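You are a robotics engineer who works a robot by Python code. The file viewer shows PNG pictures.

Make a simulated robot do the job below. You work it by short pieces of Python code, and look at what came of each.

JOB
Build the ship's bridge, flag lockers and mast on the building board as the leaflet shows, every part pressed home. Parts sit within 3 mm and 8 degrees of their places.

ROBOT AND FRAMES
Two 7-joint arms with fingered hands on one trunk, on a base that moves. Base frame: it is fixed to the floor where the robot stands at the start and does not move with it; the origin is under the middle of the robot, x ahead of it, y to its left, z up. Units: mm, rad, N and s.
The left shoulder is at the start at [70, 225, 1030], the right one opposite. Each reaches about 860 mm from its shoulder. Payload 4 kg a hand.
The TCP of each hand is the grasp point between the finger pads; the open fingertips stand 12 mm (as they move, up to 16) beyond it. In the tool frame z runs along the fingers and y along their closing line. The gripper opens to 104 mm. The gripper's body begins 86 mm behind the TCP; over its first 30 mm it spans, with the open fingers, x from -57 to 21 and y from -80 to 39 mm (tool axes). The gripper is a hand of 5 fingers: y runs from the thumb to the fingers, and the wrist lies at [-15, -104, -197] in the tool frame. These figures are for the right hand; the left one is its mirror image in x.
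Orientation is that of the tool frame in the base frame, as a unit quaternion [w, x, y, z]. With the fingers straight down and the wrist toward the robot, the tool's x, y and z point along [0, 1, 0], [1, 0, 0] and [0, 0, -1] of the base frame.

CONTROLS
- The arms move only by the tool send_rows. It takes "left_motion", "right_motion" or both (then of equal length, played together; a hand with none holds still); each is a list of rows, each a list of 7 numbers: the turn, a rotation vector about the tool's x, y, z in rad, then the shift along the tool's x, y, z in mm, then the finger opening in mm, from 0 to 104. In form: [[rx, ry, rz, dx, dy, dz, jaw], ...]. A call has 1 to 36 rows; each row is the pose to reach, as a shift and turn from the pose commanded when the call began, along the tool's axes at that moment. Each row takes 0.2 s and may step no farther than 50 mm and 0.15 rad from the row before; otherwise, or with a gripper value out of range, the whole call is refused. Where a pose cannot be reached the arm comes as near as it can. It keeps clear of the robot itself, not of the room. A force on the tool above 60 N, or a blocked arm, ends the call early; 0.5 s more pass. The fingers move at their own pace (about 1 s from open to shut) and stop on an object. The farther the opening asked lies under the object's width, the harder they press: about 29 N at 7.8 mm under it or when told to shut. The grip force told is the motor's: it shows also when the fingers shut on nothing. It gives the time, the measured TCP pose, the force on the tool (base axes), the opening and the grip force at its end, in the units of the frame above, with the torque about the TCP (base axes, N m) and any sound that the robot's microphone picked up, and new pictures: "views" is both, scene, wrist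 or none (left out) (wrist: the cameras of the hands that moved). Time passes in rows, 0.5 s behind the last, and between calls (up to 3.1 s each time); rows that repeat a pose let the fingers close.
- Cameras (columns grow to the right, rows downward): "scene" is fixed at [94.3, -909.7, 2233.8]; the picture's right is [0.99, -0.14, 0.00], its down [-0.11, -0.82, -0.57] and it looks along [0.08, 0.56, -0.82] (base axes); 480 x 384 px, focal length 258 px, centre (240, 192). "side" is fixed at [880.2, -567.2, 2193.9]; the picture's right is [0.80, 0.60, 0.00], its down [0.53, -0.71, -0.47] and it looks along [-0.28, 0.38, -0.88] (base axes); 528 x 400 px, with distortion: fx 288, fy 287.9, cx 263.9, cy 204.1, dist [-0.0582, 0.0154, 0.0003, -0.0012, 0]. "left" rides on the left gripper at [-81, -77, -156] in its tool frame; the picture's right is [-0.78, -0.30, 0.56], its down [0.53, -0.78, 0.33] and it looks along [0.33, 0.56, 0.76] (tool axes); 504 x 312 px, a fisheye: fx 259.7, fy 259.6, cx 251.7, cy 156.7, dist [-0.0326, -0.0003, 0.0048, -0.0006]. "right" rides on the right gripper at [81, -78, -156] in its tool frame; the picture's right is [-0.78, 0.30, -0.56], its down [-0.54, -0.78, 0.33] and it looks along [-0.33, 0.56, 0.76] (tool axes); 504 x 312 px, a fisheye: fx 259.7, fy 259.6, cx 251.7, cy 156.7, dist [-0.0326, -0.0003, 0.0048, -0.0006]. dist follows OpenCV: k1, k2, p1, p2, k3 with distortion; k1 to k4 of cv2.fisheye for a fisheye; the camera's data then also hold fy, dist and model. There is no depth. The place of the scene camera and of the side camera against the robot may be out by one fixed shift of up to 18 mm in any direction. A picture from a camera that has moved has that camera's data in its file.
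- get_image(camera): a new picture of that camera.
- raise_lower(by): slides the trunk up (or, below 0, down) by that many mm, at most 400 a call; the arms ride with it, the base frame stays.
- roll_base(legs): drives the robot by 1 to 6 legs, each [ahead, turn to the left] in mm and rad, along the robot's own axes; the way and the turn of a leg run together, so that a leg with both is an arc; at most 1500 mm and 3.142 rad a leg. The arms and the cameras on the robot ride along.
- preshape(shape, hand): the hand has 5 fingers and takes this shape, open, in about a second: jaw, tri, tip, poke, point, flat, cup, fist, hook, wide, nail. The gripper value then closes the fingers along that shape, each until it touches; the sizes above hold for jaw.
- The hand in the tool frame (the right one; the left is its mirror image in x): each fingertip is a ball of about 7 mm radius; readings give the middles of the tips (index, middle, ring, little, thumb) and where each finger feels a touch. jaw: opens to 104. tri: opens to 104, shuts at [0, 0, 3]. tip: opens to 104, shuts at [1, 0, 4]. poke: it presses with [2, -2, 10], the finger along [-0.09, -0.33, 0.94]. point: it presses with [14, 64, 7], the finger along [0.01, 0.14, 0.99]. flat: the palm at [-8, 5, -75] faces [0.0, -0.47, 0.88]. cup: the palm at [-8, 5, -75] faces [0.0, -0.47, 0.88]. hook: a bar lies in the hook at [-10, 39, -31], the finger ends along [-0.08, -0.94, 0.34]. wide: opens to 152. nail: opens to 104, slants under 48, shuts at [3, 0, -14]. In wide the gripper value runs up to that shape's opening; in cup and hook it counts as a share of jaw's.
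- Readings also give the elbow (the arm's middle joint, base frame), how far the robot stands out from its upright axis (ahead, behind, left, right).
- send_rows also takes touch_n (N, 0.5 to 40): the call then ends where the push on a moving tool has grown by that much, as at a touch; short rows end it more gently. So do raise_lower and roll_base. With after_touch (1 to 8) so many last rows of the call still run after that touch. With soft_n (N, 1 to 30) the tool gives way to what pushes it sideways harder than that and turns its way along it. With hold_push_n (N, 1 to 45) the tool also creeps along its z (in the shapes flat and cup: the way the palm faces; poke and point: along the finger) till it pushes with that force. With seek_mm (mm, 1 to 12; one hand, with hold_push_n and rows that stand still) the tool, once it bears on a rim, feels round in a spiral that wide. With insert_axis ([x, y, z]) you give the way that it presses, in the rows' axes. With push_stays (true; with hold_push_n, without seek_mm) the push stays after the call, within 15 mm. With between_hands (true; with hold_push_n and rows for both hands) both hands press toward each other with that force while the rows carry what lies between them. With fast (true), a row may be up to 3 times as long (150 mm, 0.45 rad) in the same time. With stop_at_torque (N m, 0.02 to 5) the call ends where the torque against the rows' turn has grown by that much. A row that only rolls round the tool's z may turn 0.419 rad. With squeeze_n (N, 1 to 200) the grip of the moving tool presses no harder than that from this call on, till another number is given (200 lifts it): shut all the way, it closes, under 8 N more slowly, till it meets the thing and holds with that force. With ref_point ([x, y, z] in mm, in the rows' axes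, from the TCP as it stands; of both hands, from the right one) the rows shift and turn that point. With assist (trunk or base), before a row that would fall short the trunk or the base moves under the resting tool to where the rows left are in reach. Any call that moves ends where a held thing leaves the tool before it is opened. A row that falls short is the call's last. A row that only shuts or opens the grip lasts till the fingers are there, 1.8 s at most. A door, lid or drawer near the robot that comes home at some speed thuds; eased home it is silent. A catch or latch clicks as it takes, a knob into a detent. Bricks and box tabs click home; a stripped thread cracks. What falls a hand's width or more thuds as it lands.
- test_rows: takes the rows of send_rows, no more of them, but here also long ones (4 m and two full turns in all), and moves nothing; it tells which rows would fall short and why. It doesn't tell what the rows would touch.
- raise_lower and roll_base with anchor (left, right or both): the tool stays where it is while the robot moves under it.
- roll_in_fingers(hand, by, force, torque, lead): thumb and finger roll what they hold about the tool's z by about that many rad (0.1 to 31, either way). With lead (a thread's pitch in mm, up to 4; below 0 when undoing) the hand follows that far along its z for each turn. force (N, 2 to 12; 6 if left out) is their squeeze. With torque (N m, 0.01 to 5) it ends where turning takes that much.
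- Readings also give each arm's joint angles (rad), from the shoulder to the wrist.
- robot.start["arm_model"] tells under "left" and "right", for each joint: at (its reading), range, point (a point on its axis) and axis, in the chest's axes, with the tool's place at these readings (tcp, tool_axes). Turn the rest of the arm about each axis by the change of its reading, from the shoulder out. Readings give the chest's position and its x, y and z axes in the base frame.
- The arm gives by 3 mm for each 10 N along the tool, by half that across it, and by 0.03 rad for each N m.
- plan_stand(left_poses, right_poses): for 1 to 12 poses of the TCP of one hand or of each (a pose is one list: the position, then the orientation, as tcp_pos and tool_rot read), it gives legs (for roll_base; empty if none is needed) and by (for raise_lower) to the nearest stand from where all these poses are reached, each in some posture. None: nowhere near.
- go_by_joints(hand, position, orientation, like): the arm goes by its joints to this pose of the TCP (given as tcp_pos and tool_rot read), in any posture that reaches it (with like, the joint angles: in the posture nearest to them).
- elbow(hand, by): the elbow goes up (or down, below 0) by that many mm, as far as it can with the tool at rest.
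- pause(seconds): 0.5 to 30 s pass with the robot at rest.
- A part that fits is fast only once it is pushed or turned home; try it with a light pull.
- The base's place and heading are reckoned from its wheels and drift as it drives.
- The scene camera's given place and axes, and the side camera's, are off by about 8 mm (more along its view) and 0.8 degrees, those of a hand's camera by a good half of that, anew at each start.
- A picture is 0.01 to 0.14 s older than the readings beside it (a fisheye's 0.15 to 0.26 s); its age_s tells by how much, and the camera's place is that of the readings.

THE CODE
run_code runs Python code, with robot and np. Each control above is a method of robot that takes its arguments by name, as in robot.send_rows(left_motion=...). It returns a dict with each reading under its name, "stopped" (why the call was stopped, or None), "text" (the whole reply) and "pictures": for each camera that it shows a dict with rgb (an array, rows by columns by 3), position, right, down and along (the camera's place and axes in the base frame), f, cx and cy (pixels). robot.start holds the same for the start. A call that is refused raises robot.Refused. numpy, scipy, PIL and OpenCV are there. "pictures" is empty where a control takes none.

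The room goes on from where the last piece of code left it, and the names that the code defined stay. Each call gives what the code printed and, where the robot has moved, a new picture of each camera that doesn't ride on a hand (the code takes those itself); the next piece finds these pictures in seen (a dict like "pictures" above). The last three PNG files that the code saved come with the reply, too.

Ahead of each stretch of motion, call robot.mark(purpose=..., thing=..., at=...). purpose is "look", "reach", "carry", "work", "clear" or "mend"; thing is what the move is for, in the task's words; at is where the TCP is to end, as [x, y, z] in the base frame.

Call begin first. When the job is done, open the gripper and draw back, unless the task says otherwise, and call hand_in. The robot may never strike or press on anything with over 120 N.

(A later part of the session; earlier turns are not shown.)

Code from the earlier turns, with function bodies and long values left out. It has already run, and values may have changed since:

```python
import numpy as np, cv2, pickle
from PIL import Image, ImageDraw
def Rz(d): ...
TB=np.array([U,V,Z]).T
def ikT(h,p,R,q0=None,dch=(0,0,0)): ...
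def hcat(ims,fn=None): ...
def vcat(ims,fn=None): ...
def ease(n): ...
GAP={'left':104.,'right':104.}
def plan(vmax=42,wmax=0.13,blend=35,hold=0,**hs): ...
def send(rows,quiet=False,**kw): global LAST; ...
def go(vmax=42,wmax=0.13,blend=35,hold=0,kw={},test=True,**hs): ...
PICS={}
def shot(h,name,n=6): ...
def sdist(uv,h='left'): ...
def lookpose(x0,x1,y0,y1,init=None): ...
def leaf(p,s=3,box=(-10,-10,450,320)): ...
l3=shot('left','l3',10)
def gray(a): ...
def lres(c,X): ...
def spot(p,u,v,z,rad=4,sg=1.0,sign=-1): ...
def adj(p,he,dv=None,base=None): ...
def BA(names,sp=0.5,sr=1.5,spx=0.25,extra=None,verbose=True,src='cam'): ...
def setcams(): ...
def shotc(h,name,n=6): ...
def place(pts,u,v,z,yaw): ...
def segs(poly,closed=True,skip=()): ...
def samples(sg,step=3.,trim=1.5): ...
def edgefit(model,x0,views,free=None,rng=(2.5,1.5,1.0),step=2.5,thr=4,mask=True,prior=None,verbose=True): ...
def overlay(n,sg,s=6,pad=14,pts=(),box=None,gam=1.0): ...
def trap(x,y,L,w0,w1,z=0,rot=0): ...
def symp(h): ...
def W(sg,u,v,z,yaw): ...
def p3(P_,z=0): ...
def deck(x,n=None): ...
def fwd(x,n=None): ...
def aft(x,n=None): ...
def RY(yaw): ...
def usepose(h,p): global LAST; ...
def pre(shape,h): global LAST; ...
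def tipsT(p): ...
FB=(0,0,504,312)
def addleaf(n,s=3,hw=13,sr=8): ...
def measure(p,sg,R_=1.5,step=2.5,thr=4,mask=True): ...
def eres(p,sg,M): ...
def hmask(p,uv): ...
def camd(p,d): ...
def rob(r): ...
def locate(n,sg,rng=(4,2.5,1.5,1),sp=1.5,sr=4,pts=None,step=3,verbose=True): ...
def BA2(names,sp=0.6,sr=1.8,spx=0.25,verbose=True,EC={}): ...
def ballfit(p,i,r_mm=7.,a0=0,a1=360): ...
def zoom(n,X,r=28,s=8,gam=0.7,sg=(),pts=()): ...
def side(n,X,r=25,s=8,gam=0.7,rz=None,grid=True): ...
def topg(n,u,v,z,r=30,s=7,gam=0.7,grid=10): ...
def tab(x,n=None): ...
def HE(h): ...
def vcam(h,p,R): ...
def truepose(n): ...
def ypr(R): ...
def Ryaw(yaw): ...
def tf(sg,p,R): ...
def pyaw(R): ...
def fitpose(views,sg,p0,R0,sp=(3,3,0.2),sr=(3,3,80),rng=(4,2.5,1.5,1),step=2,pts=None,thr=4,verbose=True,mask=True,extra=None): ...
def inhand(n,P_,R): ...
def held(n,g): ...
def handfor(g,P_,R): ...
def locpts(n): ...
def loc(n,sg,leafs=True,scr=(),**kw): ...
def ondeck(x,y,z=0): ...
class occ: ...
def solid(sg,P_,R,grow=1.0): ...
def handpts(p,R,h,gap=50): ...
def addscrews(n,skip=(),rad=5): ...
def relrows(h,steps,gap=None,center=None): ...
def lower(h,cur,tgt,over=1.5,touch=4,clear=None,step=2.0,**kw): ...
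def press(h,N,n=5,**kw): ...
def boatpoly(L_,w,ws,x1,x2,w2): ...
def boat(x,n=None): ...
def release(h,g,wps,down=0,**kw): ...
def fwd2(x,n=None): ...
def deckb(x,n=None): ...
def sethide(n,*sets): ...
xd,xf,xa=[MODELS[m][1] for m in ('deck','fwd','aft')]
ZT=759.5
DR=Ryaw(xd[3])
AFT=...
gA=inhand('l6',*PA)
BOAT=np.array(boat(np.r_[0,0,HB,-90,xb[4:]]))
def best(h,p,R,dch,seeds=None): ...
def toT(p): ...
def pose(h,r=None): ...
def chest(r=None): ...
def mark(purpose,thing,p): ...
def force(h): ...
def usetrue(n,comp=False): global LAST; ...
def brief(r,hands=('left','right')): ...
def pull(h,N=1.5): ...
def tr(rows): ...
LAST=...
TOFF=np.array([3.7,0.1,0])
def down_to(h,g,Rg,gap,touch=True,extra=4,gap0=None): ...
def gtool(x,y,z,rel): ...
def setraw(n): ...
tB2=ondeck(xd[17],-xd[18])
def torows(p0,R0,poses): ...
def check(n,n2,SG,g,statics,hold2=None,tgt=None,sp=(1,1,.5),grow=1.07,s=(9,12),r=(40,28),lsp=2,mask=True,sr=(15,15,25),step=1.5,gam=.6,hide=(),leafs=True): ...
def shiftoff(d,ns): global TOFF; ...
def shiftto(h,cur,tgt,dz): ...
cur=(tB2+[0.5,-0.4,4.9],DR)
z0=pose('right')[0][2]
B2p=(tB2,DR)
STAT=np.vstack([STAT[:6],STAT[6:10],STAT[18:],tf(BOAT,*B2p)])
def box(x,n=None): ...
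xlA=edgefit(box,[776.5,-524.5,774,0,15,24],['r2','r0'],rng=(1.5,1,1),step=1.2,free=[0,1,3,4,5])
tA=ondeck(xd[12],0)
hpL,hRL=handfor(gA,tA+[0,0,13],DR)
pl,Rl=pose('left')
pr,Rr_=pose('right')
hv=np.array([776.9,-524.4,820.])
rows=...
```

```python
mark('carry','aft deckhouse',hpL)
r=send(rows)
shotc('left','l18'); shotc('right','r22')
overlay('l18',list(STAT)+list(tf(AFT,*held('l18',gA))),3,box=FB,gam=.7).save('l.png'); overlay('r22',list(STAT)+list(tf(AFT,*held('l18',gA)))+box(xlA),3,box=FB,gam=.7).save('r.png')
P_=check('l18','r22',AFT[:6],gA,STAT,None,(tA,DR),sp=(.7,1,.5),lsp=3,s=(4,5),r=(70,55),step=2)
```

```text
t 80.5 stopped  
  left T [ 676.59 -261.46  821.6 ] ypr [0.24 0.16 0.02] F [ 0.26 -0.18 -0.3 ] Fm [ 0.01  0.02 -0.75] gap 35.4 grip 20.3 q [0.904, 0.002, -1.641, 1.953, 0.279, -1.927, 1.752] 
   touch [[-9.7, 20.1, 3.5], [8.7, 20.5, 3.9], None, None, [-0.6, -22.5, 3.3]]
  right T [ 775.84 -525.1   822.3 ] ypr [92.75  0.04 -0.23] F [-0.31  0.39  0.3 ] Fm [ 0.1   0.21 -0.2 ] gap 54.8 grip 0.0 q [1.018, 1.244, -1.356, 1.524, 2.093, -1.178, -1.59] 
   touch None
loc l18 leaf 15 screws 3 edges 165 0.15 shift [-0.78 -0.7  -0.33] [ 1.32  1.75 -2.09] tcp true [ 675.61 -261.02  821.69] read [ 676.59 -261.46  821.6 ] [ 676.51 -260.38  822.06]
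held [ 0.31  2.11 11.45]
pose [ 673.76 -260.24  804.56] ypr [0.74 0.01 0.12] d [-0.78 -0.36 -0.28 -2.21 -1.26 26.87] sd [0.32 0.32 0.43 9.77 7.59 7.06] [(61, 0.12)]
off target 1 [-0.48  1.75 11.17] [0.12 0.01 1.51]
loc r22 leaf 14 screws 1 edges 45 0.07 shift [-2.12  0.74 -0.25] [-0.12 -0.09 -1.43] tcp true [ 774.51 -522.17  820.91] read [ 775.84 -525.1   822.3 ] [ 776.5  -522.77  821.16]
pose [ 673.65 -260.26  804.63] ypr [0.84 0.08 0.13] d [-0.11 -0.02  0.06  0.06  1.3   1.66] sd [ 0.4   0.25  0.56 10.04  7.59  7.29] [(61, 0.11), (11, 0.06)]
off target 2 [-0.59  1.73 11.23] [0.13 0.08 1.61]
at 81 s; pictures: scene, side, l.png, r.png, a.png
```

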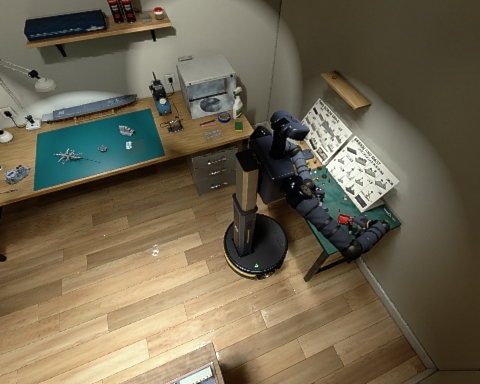

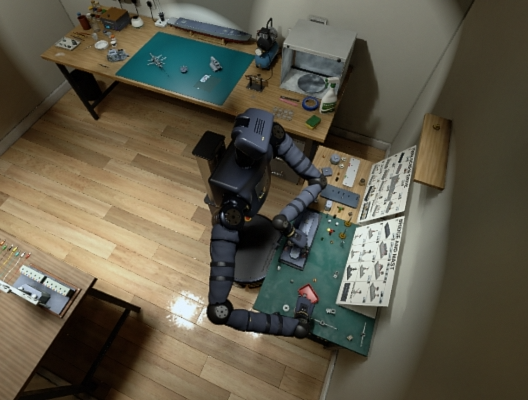

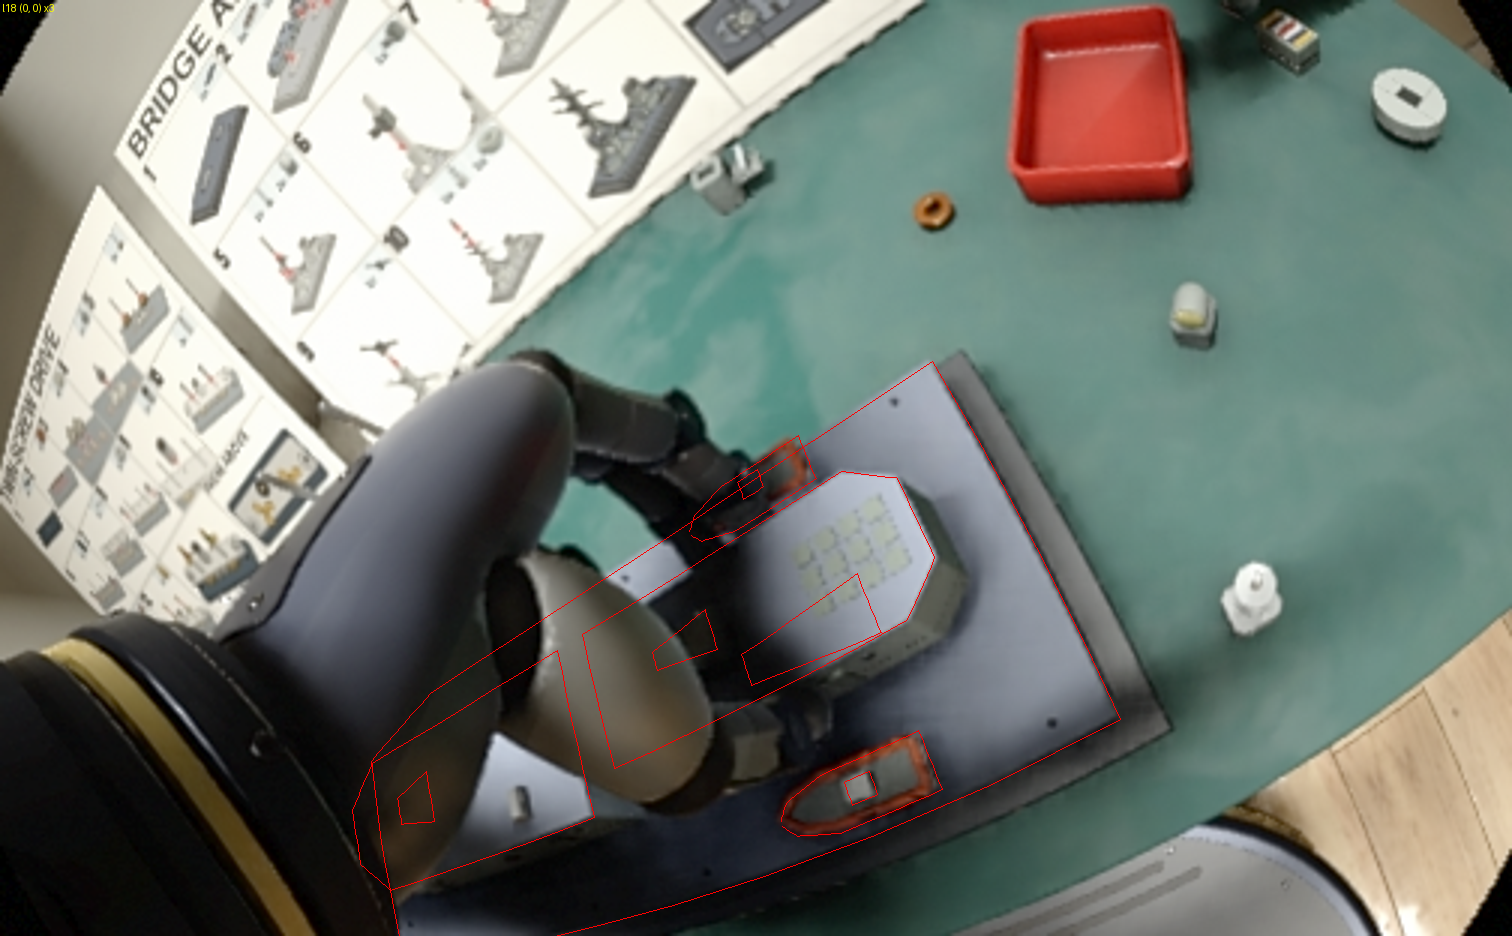

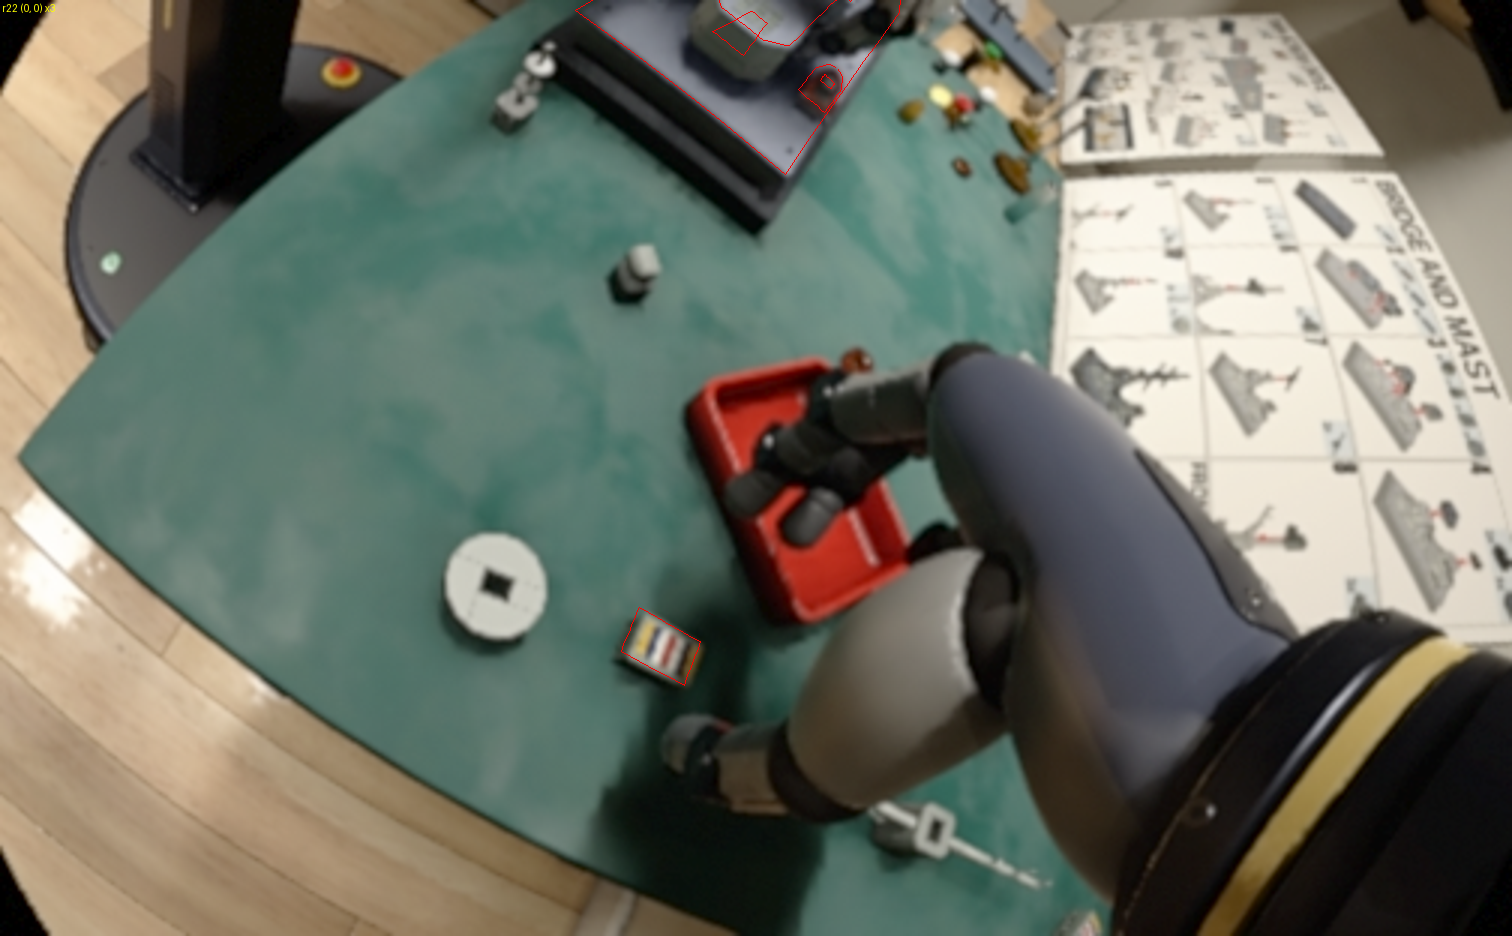

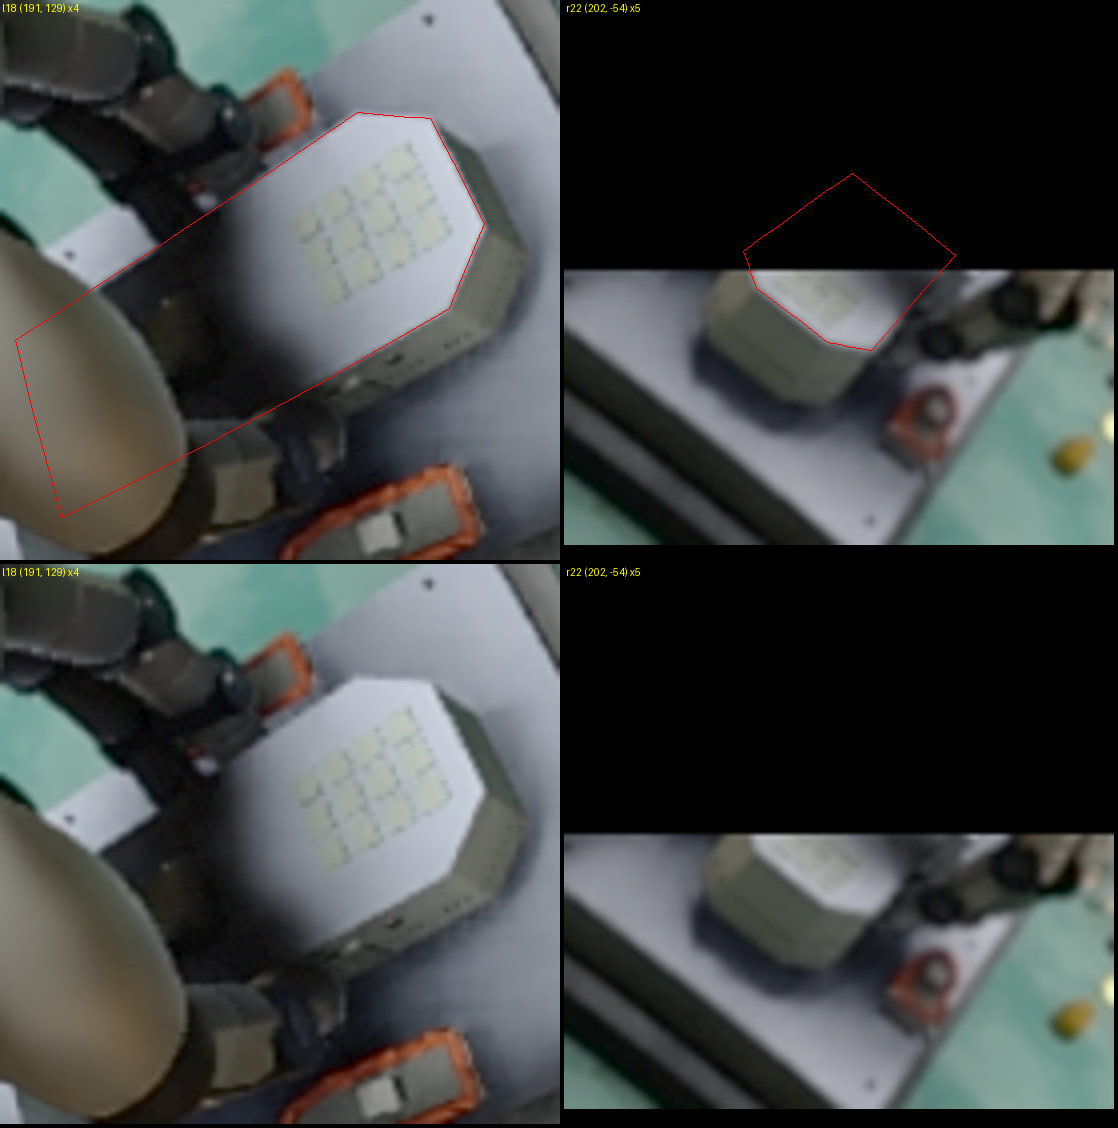

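```python
usetrue('l18')
cur=(tA+[-0.5,1.75,11.2],Rz(1.45)@DR); gA=inhand('l18',*cur)
mark('work','aft deckhouse',pose('left')[0]-[0,0,11.2])
z0=pose('left')[0][2]
r=lower('left',cur,(tA,DR),touch=4,clear=3,over=2.5); print('down',z0-pose('left')[0][2])
shotc('left','l19')
P_=check('l19',None,AFT[:6],gA,STAT,None,(tA,DR),sp=(.7,1,.5),s=(4,5),r=(70,55),step=2)
```

```text
true l18 [ 675.61 -261.02  821.69] [ 0.11  0.19 -0.01]
shift [  0.5   -1.75 -11.2 ] turn [ 0.    0.   -1.45]
t 82.7 stopped stopped in row 8 (left hand): the force on the tool changed by as much as was asked; the c 
  left T [ 677.1  -264.19  812.5 ] ypr [-1.07  0.23  0.11] F [-0.49  2.   -1.5 ] Fm  gap 34.7 grip 20.1 q [0.897, 0.003, -1.656, 1.934, 0.267, -1.892, 1.738] 
   touch [[-6.8, 19.8, 4.3], [8.3, 20.1, 4.6], None, None, [-0.3, -22.6, 3.3]]
down 9.193516422128937
loc l19 leaf 15 screws 3 edges 175 0.16 shift [-0.28 -1.4   0.46] [0.59 1.6  0.32] tcp true [ 675.97 -263.91  812.83] read [ 677.1  -264.19  812.5 ] [ 676.56 -262.63  812.44]
held [-0.13 -1.08  2.33]
pose [ 673.99 -262.35  795.55] ypr [-1.05  0.63  0.25] d [-0.12  0.72 -0.17  3.53 10.43 -8.47] sd [0.32 0.32 0.43 9.57 7.58 6.93] [(61, 0.12)]
off target 1 [-0.25 -0.36  2.16] [ 0.26  0.62 -0.29]
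at 83 s; pictures: scene, side, a.png
```

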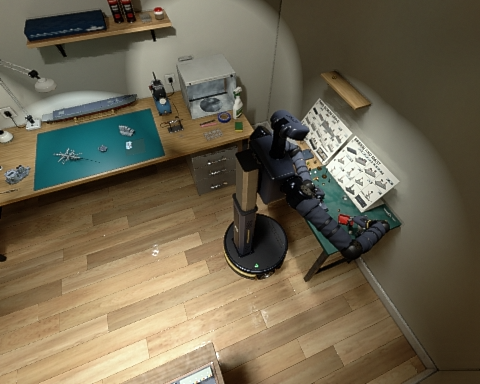

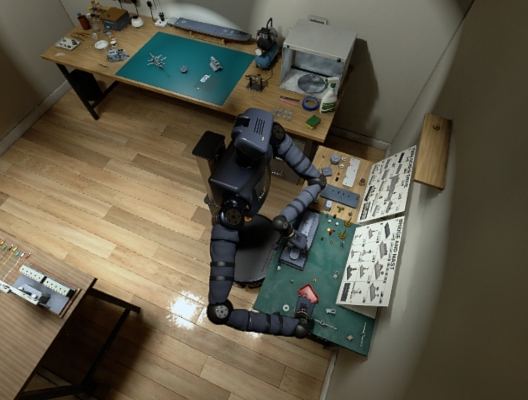

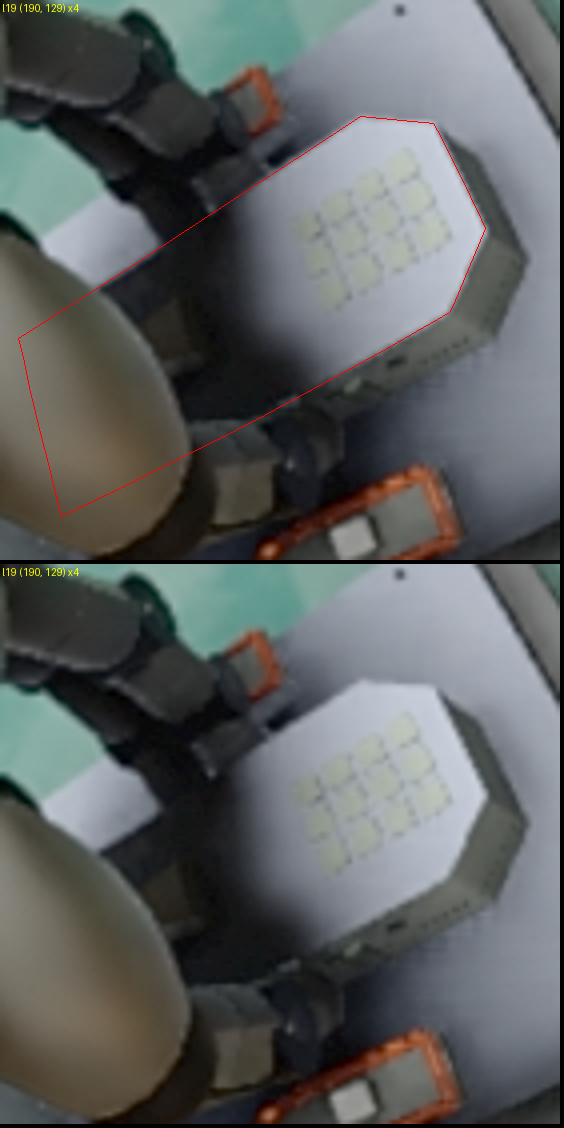

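```python
r=press('left',16,5)
shotc('left','l20')
P_=check('l20',None,AFT[:6],gA,STAT,None,(tA,DR),sp=(.7,1,1),s=(4,5),r=(70,55),step=2)
```

```text
t 83.9 stopped  HEARD snap
  left T [ 676.91 -266.    809.6 ] ypr [-0.98 -0.12 -0.34] F [-4.36  6.47 15.9 ] Fm [-2.58  3.91 11.18] gap 35.8 grip 19.9 q [0.89, 0.007, -1.66, 1.925, 0.253, -1.876, 1.74] 
   touch [[-7.0, 18.9, 3.7], [9.1, 20.3, 3.9], None, None, [0.0, -23.5, 3.0]]
moved [-0.18 -1.82 -2.9 ]
loc l20 leaf 15 screws 2 edges 176 0.15 shift [-0.92  0.25  0.67] [ 1.91  1.58 -2.02] tcp true [ 676.38 -264.12  809.66] read [ 676.91 -266.    809.6 ] [ 677.42 -264.52  808.96]
held [ 0.37 -1.4  -0.85]
pose [ 674.59 -262.17  792.74] ypr [-1.22 -0.28 -0.47] d [ -0.02   1.22   0.19  -3.26  -0.1  -12.7 ] sd [0.44 0.32 0.64 9.83 8.38 7.12] [(59, 0.09)]
off target 1 [ 0.35 -0.18 -0.65] [-0.48 -0.27 -0.45]
at 84 s; pictures: scene, side, a.png
```

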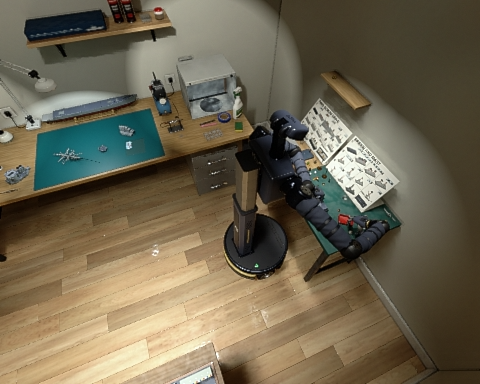

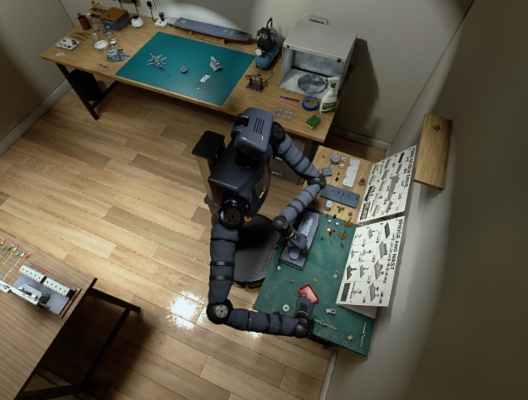

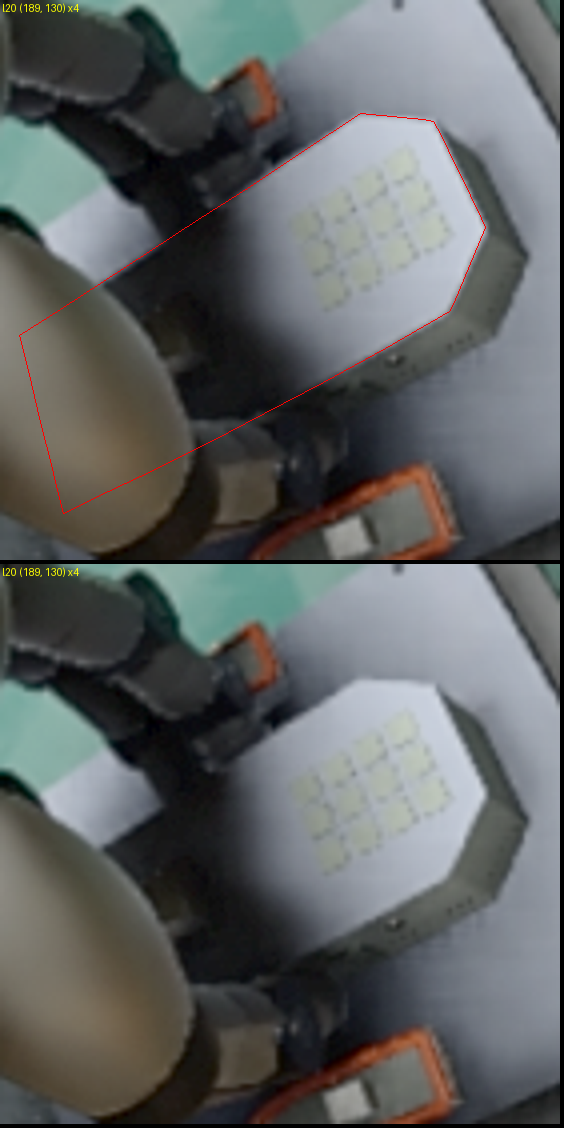

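```python
def pull(h,N=1.3):
    z0=pose(h)[0]; Fz=lambda:(TB.T@np.array(LAST[h+'_contact_force']))[2]; F=Fz()
    if F>4:
        d=(F-1)*0.38; send(relrows(h,[([0,0,z],None) for z in (d*.6,d,d)]),quiet=True); c=np.clip(d/max(F-Fz(),1),0.3,0.55); print('eased',round(d,1),'F',Fz(),'give',round(c,2),LAST.get('heard'))
    else: c=0.47
    d=max(Fz()+N,0)*c
    r=send(relrows(h,[([0,0,z],None) for z in (d*.6,d,d,d)])); print('asked up',round(d,1),'rose',pose(h)[0]-z0); return r
pull('left',2)
AFTp=(tA,DR)
def lock(x,n=None):
    u,v,z,yaw,a,b=x
    return W(segs(trap(0,0,a,b,b,0)),u,v,z,yaw)
xlA=edgefit(lock,[776.9,-524.4,774,2.7,15,23],['r2','r0','r22','l18','l19'],rng=(1.5,1,1),step=1.2)
hcat([zoom(n,[776,-524,770],22,9,.6,sg=lock(xlA)) for n in ['r2','r22','l18','l19']],'a.png')
hcat([zoom(n,[776,-524,770],22,12,.6) for n in ['r22','l18']]+[side('l18',[776.9-7,-524.4+4,770],22,12)],'b.png')
```

```text
eased 5.7 F 4.5 give 0.5 None
t 85.5 stopped  
  left T [ 677.51 -263.05  810.7 ] ypr [-1.07  0.16  0.02] F [-2.39  4.17  0.3 ] Fm [-2.82  3.45  0.43] gap 35.1 grip 20.1 q [0.89, 0.007, -1.656, 1.929, 0.258, -1.887, 1.735] 
   touch [[-7.2, 18.9, 4.2], [8.1, 18.5, 3.9], None, None, [0.3, -23.0, 3.1]]
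asked up 3.2 rose [0.59 2.95 1.1 ]
fit [ 776.71 -524.42  773.99    3.13   15.58   22.34] n [39, 20, 62, 38, 24] med [0.15, 0.24, 0.15, 0.15, 0.07]
at 86 s; pictures: scene, side, a.png, b.png
```

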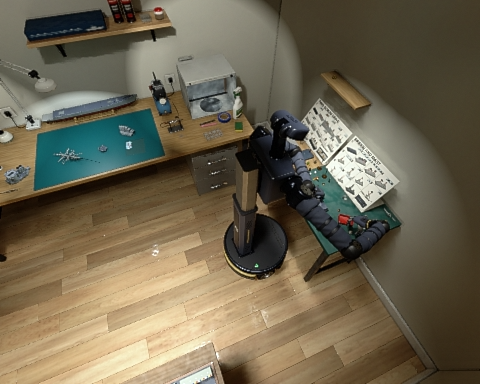

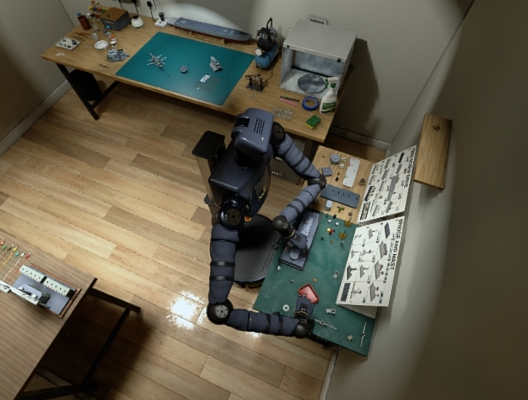

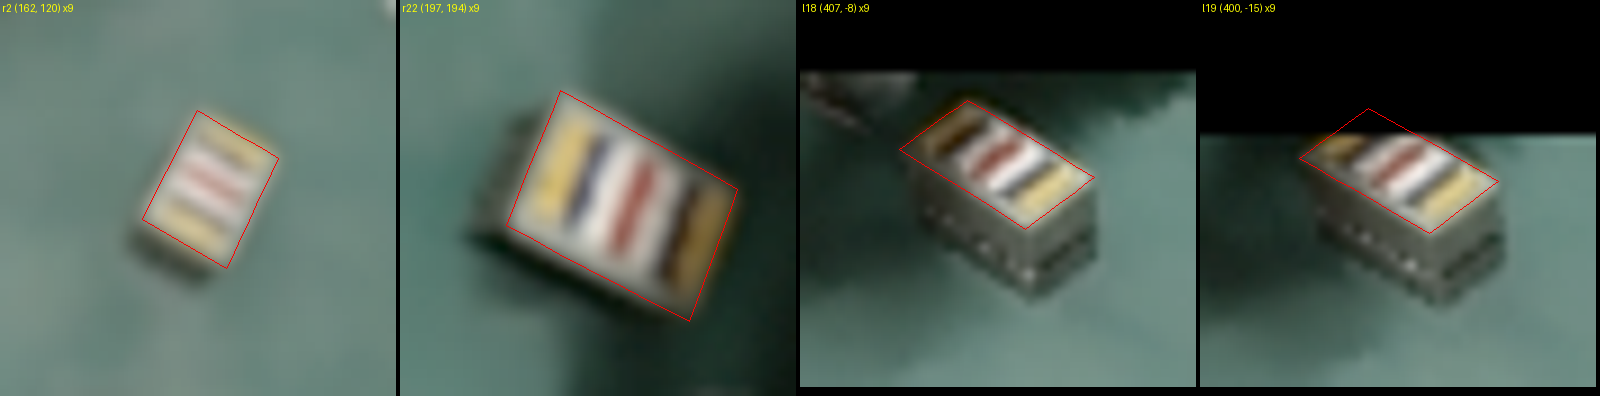

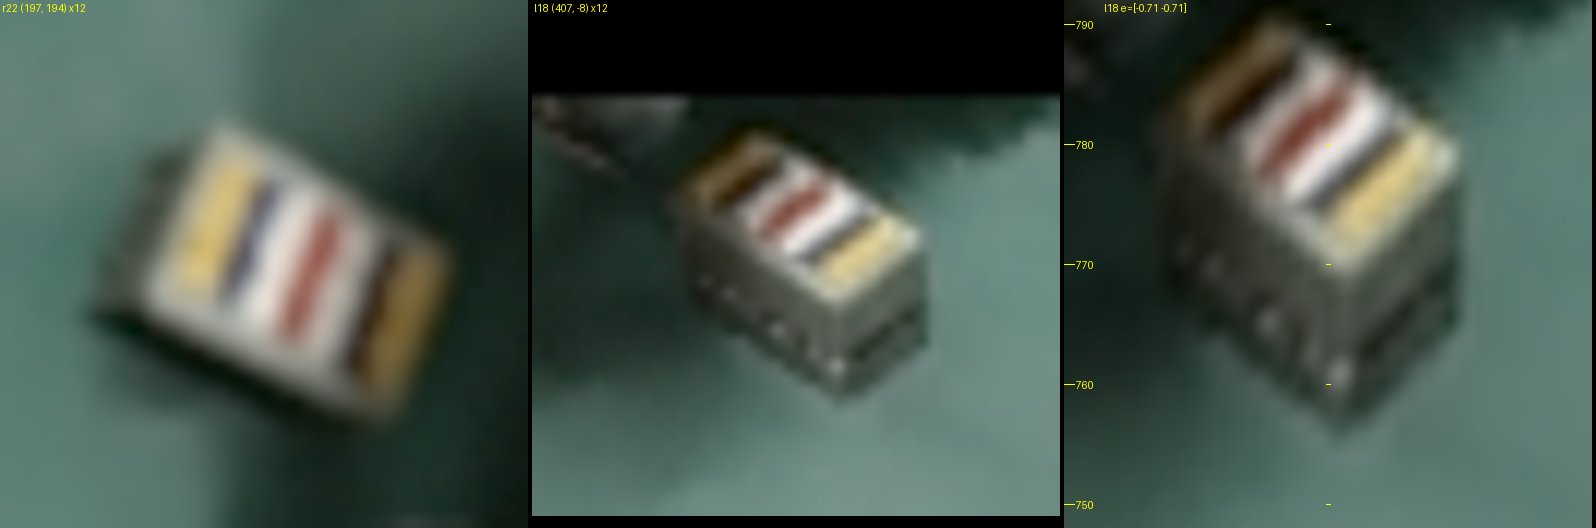

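```python
z0=pose('left')[0]
r=send(relrows('left',[([-0.4,0.6,z],None) for z in (1.2,2,2,2)])); print(pose('left')[0]-z0)
vcat([hcat([topg(n,760,62,800,40,4.8,.8) for n in ['l10','l11','l17','l1']]),hcat([zoom(n,[760,62,780],35,5.5,.8) for n in ['l10','l11','r5','l0']]),hcat([Image.fromarray(leaf(l3,16,(254,50,24,24))),Image.fromarray(leaf(l3,16,(260,30,24,24))),Image.fromarray(leaf(l3,12,(350,55,36,32))),Image.fromarray(leaf(PICS['r17'],12,(355,252,40,32)))])],'a.png')
```

```text
t 86.4 stopped  
  left T [ 676.48 -264.54  809.5 ] ypr [-1.14  0.09 -0.07] F [ 1.15  0.41 -2.4 ] Fm [ 0.39  0.19 -2.93] gap 34.4 grip 19.6 q [0.89, 0.01, -1.656, 1.937, 0.257, -1.888, 1.737] 
   touch [[-7.4, 20.2, 3.9], [7.2, 19.5, 3.9], None, None, [-1.0, -22.8, 2.7]]
[-1.02 -1.48 -1.2 ]
at 86 s; pictures: scene, side, a.png
```

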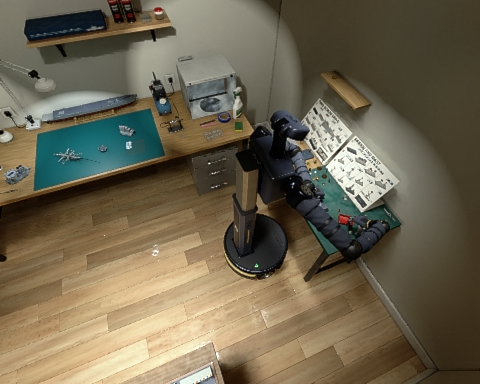

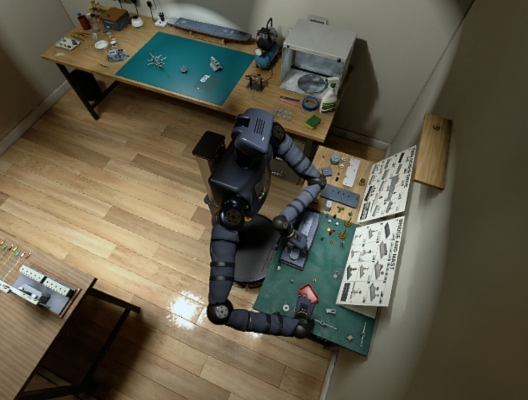

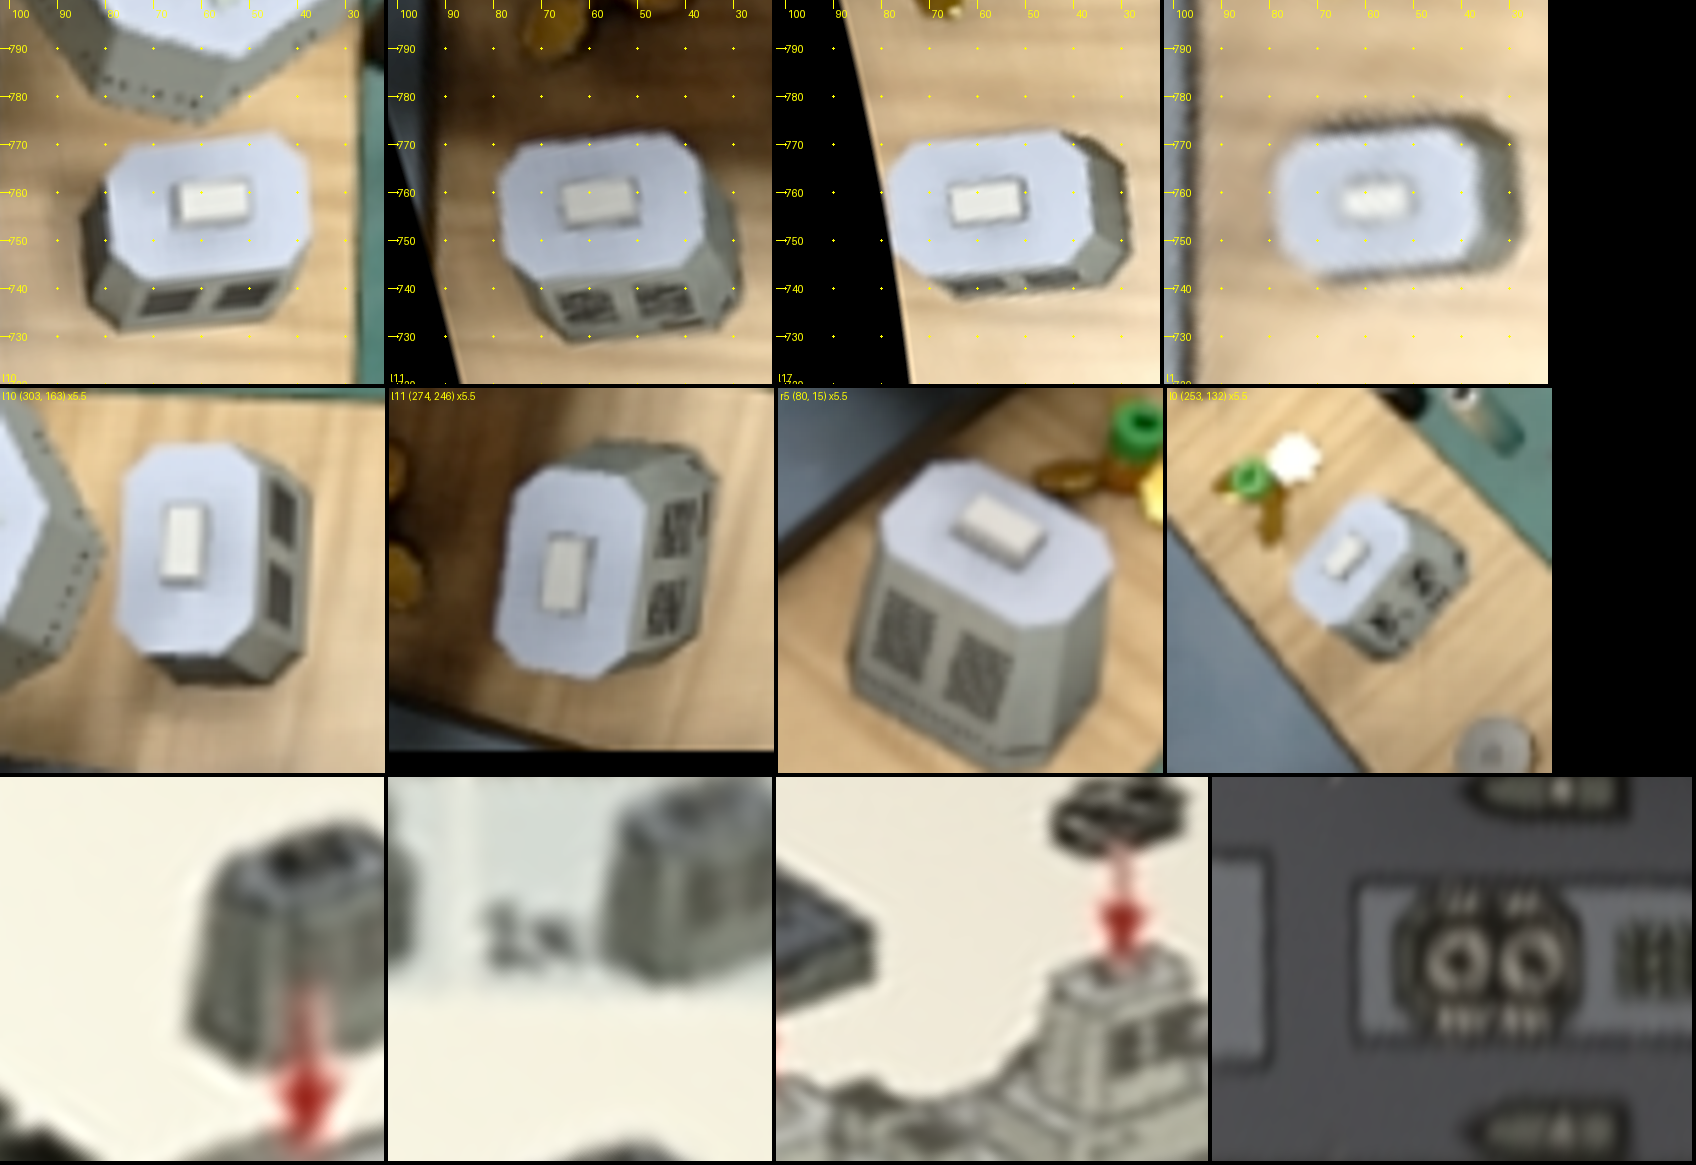

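```python
lib9 = r'''
def octa(L_,w,cx,cy=None,x0=0):
    cy=cx if cy is None else cy
    return symp([(x0+L_/2,w/2-cy),(x0+L_/2-cx,w/2),(x0-L_/2+cx,w/2),(x0-L_/2,w/2-cy)])
def rect(L_,w,x0=0): return symp([(x0+L_/2,w/2),(x0-L_/2,w/2)])
def prism(top_,bot,z1,z0,camloc=None,vert=True,vis=None,lid=True):
    """edges of an upright body (outlines counter-clockwise); only those seen from camloc (local)"""
    T=p3(top_,z1); B_=p3(bot,z0); n=len(T); out=segs(T) if lid else []
    if vis is None:
        if camloc is None: vis=[True]*n
        else:
            vis=[]
            for i in range(n):
                nn=np.cross(B_[(i+1)%n]-B_[i],T[i]-B_[i]); nn/=np.linalg.norm(nn)+1e-9; d=camloc-B_[i]; vis.append(nn@d/np.linalg.norm(d)>0.08)
    for i in range(n):
        if vis[i]: out.append((B_[i],B_[(i+1)%n]))
        if vert and (vis[i] or vis[i-1]): out.append((B_[i],T[i]))
    return out,vis
def camloc(n,P_,R): return R.T@(PICS[n]['position']-P_)
def fitshape(shape,x0,views,free=None,**kw):
    """shape(x[4:],cam,vis)->(segments,vis); x[:4]=u,v,z,yaw"""
    VIS={n:shape(x0[4:],camloc(n,np.array(x0[:3],float),Ryaw(x0[3])),None)[1] for n in views}
    model=lambda x,n: W(shape(x[4:],None,VIS[n])[0],*x[:4])
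    return edgefit(model,x0,views,free,**kw),model
def viewsg(shape,par,P_,R):
    return lambda n: np.array(shape(par,camloc(n,P_,R),None)[0])
'''
open('lib9.py','w').write(lib9); exec(lib9)
def funnel(p,cam,vis):
    H,Lt,wt,ct,xo,Lb,wb,cb,kL,kw,kh=p
    sg,vis=prism(octa(Lt,wt,ct,x0=xo),octa(Lb,wb,cb),H,0,cam,vis=vis)
    return sg+segs(p3(rect(kL,kw,xo),H+kh)),vis
vs=['l10','l11','l17','l1','r5','l0']
for n in ['r5','l10']: PICS[n].pop('SD',None)
xfu,mf=fitshape(funnel,np.array([757.5,58.5,ZT,4,40.5,42,29,6,0,48,36,7,15,8,4]),vs,free=[0,1,3]+list(range(4,15)),rng=(3,2,1.5,1,1),step=2)
hcat([zoom(n,[758,58,780],35,5.5,.8,sg=mf(xfu,n)) for n in ['l10','l11','r5','l17']],'a.png')
```

```text
fit [757.91  55.83 759.5    4.84  37.95  42.27  28.43   6.22   2.08  49.84  35.93   7.08  13.49   6.84   4.2 ] n [110, 113, 104, 50, 148, 66] med [0.18, 0.19, 0.19, 0.19, 0.14, 0.21]
at 86 s; pictures: a.png
```

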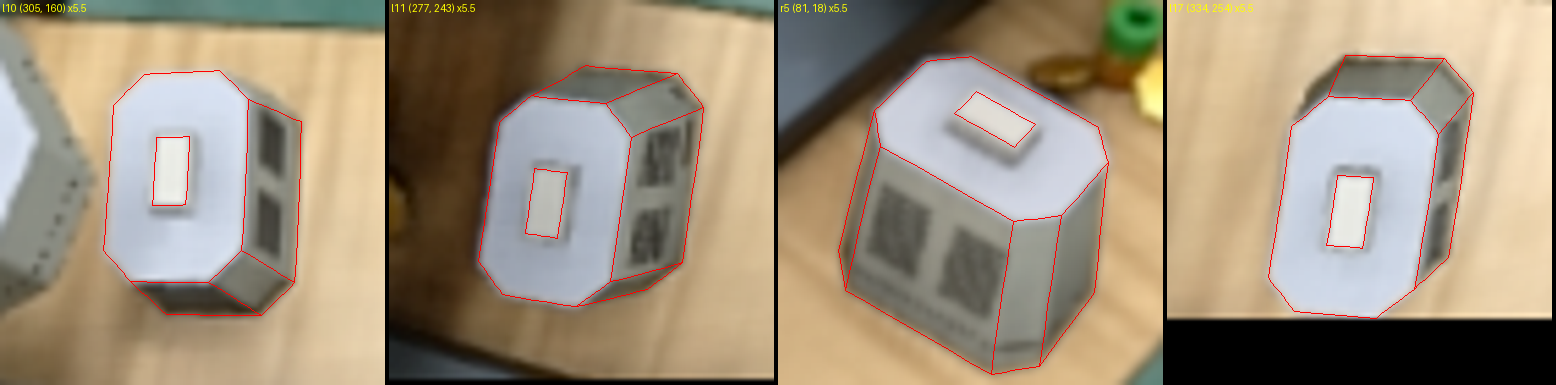

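```python
xfu[3]+=180; xfu[8]*=-1
STAT=np.vstack([STAT[:6],STAT[10:],tf(AFT,*AFTp)]); AFTsol=solid(AFT,*AFTp,1.08)
print('funnel place',*best('left',np.array([674,-246,845.]),RY(-180.8),(0,0,0)))
usetrue('r22'); usetrue('l20'); LAST['left_tcp_pos']=list(TB@(np.array([676.3,-264.0,811.5])-TOFF))
pl,Rl=pose('left'); pr,Rr_=pose('right')
hvL=np.array([xfu[0],xfu[1]+1,842.]); gR=np.array([xlA[0],xlA[1],ZT+14.2])
GAP['left']=46
rl=plan(vmax=38,left=[(pl+[0,0,22],Rl,46),(pl+[0,5,65],Rl,50),(hvL+[-10,-30,35],RY(4.8),64),(hvL,RY(4.8),64)],hold=2,blend=25)['left_motion']
rl=[[0,0,0,0,0,0,46.]]+rl
n=len(rl); zs=[(47,56),(44,45),(38,34),(30,28),(22,27),(14,27),(8,27),(4,27),(1.5,27),(0,27),(0,27)]
ps=[(gR+[0,0,z],RY(90+xlA[3]),g) for z,g in zs]; ps=ps+[(gR,RY(90+xlA[3]),0)]*(n-len(ps))
rows={'left_motion':rl,'right_motion':torows(pr,Rr_,ps)}
print(pr-gR)
if tr(rows):
    mark('reach','flag locker',gR)
    r=send(rows,squeeze_n=15)
    shotc('left','l21'); shotc('right','r23')
    overlay('l21',list(STAT)+mf(xfu,'l10'),3,box=FB,gam=.7).save('l.png'); overlay('r23',list(STAT)+lock(xlA),3,box=FB,gam=.7).save('r.png')
```

```text
funnel place [ 1.29 -0.02 -1.66  1.4   1.94 -1.55 -1.75] 0.0 0.0 [ 722.14   39.89 1086.11] 0.39
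true r22 [ 774.51 -522.17  820.91] [92.64  0.1  -0.28]
true l20 [ 676.38 -264.12  809.66] [-1.07 -0.08 -0.29]
[-2.2   2.26 47.21]
15 rows; every row is in reach
t 89.9 stopped  
  left T [759.97  56.09 841.6 ] ypr [ 4.5   0.35 -0.1 ] F [0.27 0.24 0.6 ] Fm [-0.02 -0.3  -0.09] gap 63.7 grip 0.1 q [1.203, 1.093, -1.728, 2.344, 0.443, -1.297, 1.569] 
   touch None
  right T [ 777.08 -525.13  776.1 ] ypr [93.22  0.04 -0.23] F [-0.32 -0.43  0.1 ] Fm [ 0.11 -0.13  0.32] gap 11.9 grip 14.8 q [0.951, 1.18, -1.375, 1.424, 2.098, -1.131, -1.681] 
   touch [[8.4, 6.8, 3.2], [-8.7, 6.6, 2.9], None, None, [-0.7, -7.8, 2.9]]
at 90 s; pictures: scene, side, l.png, r.png
```

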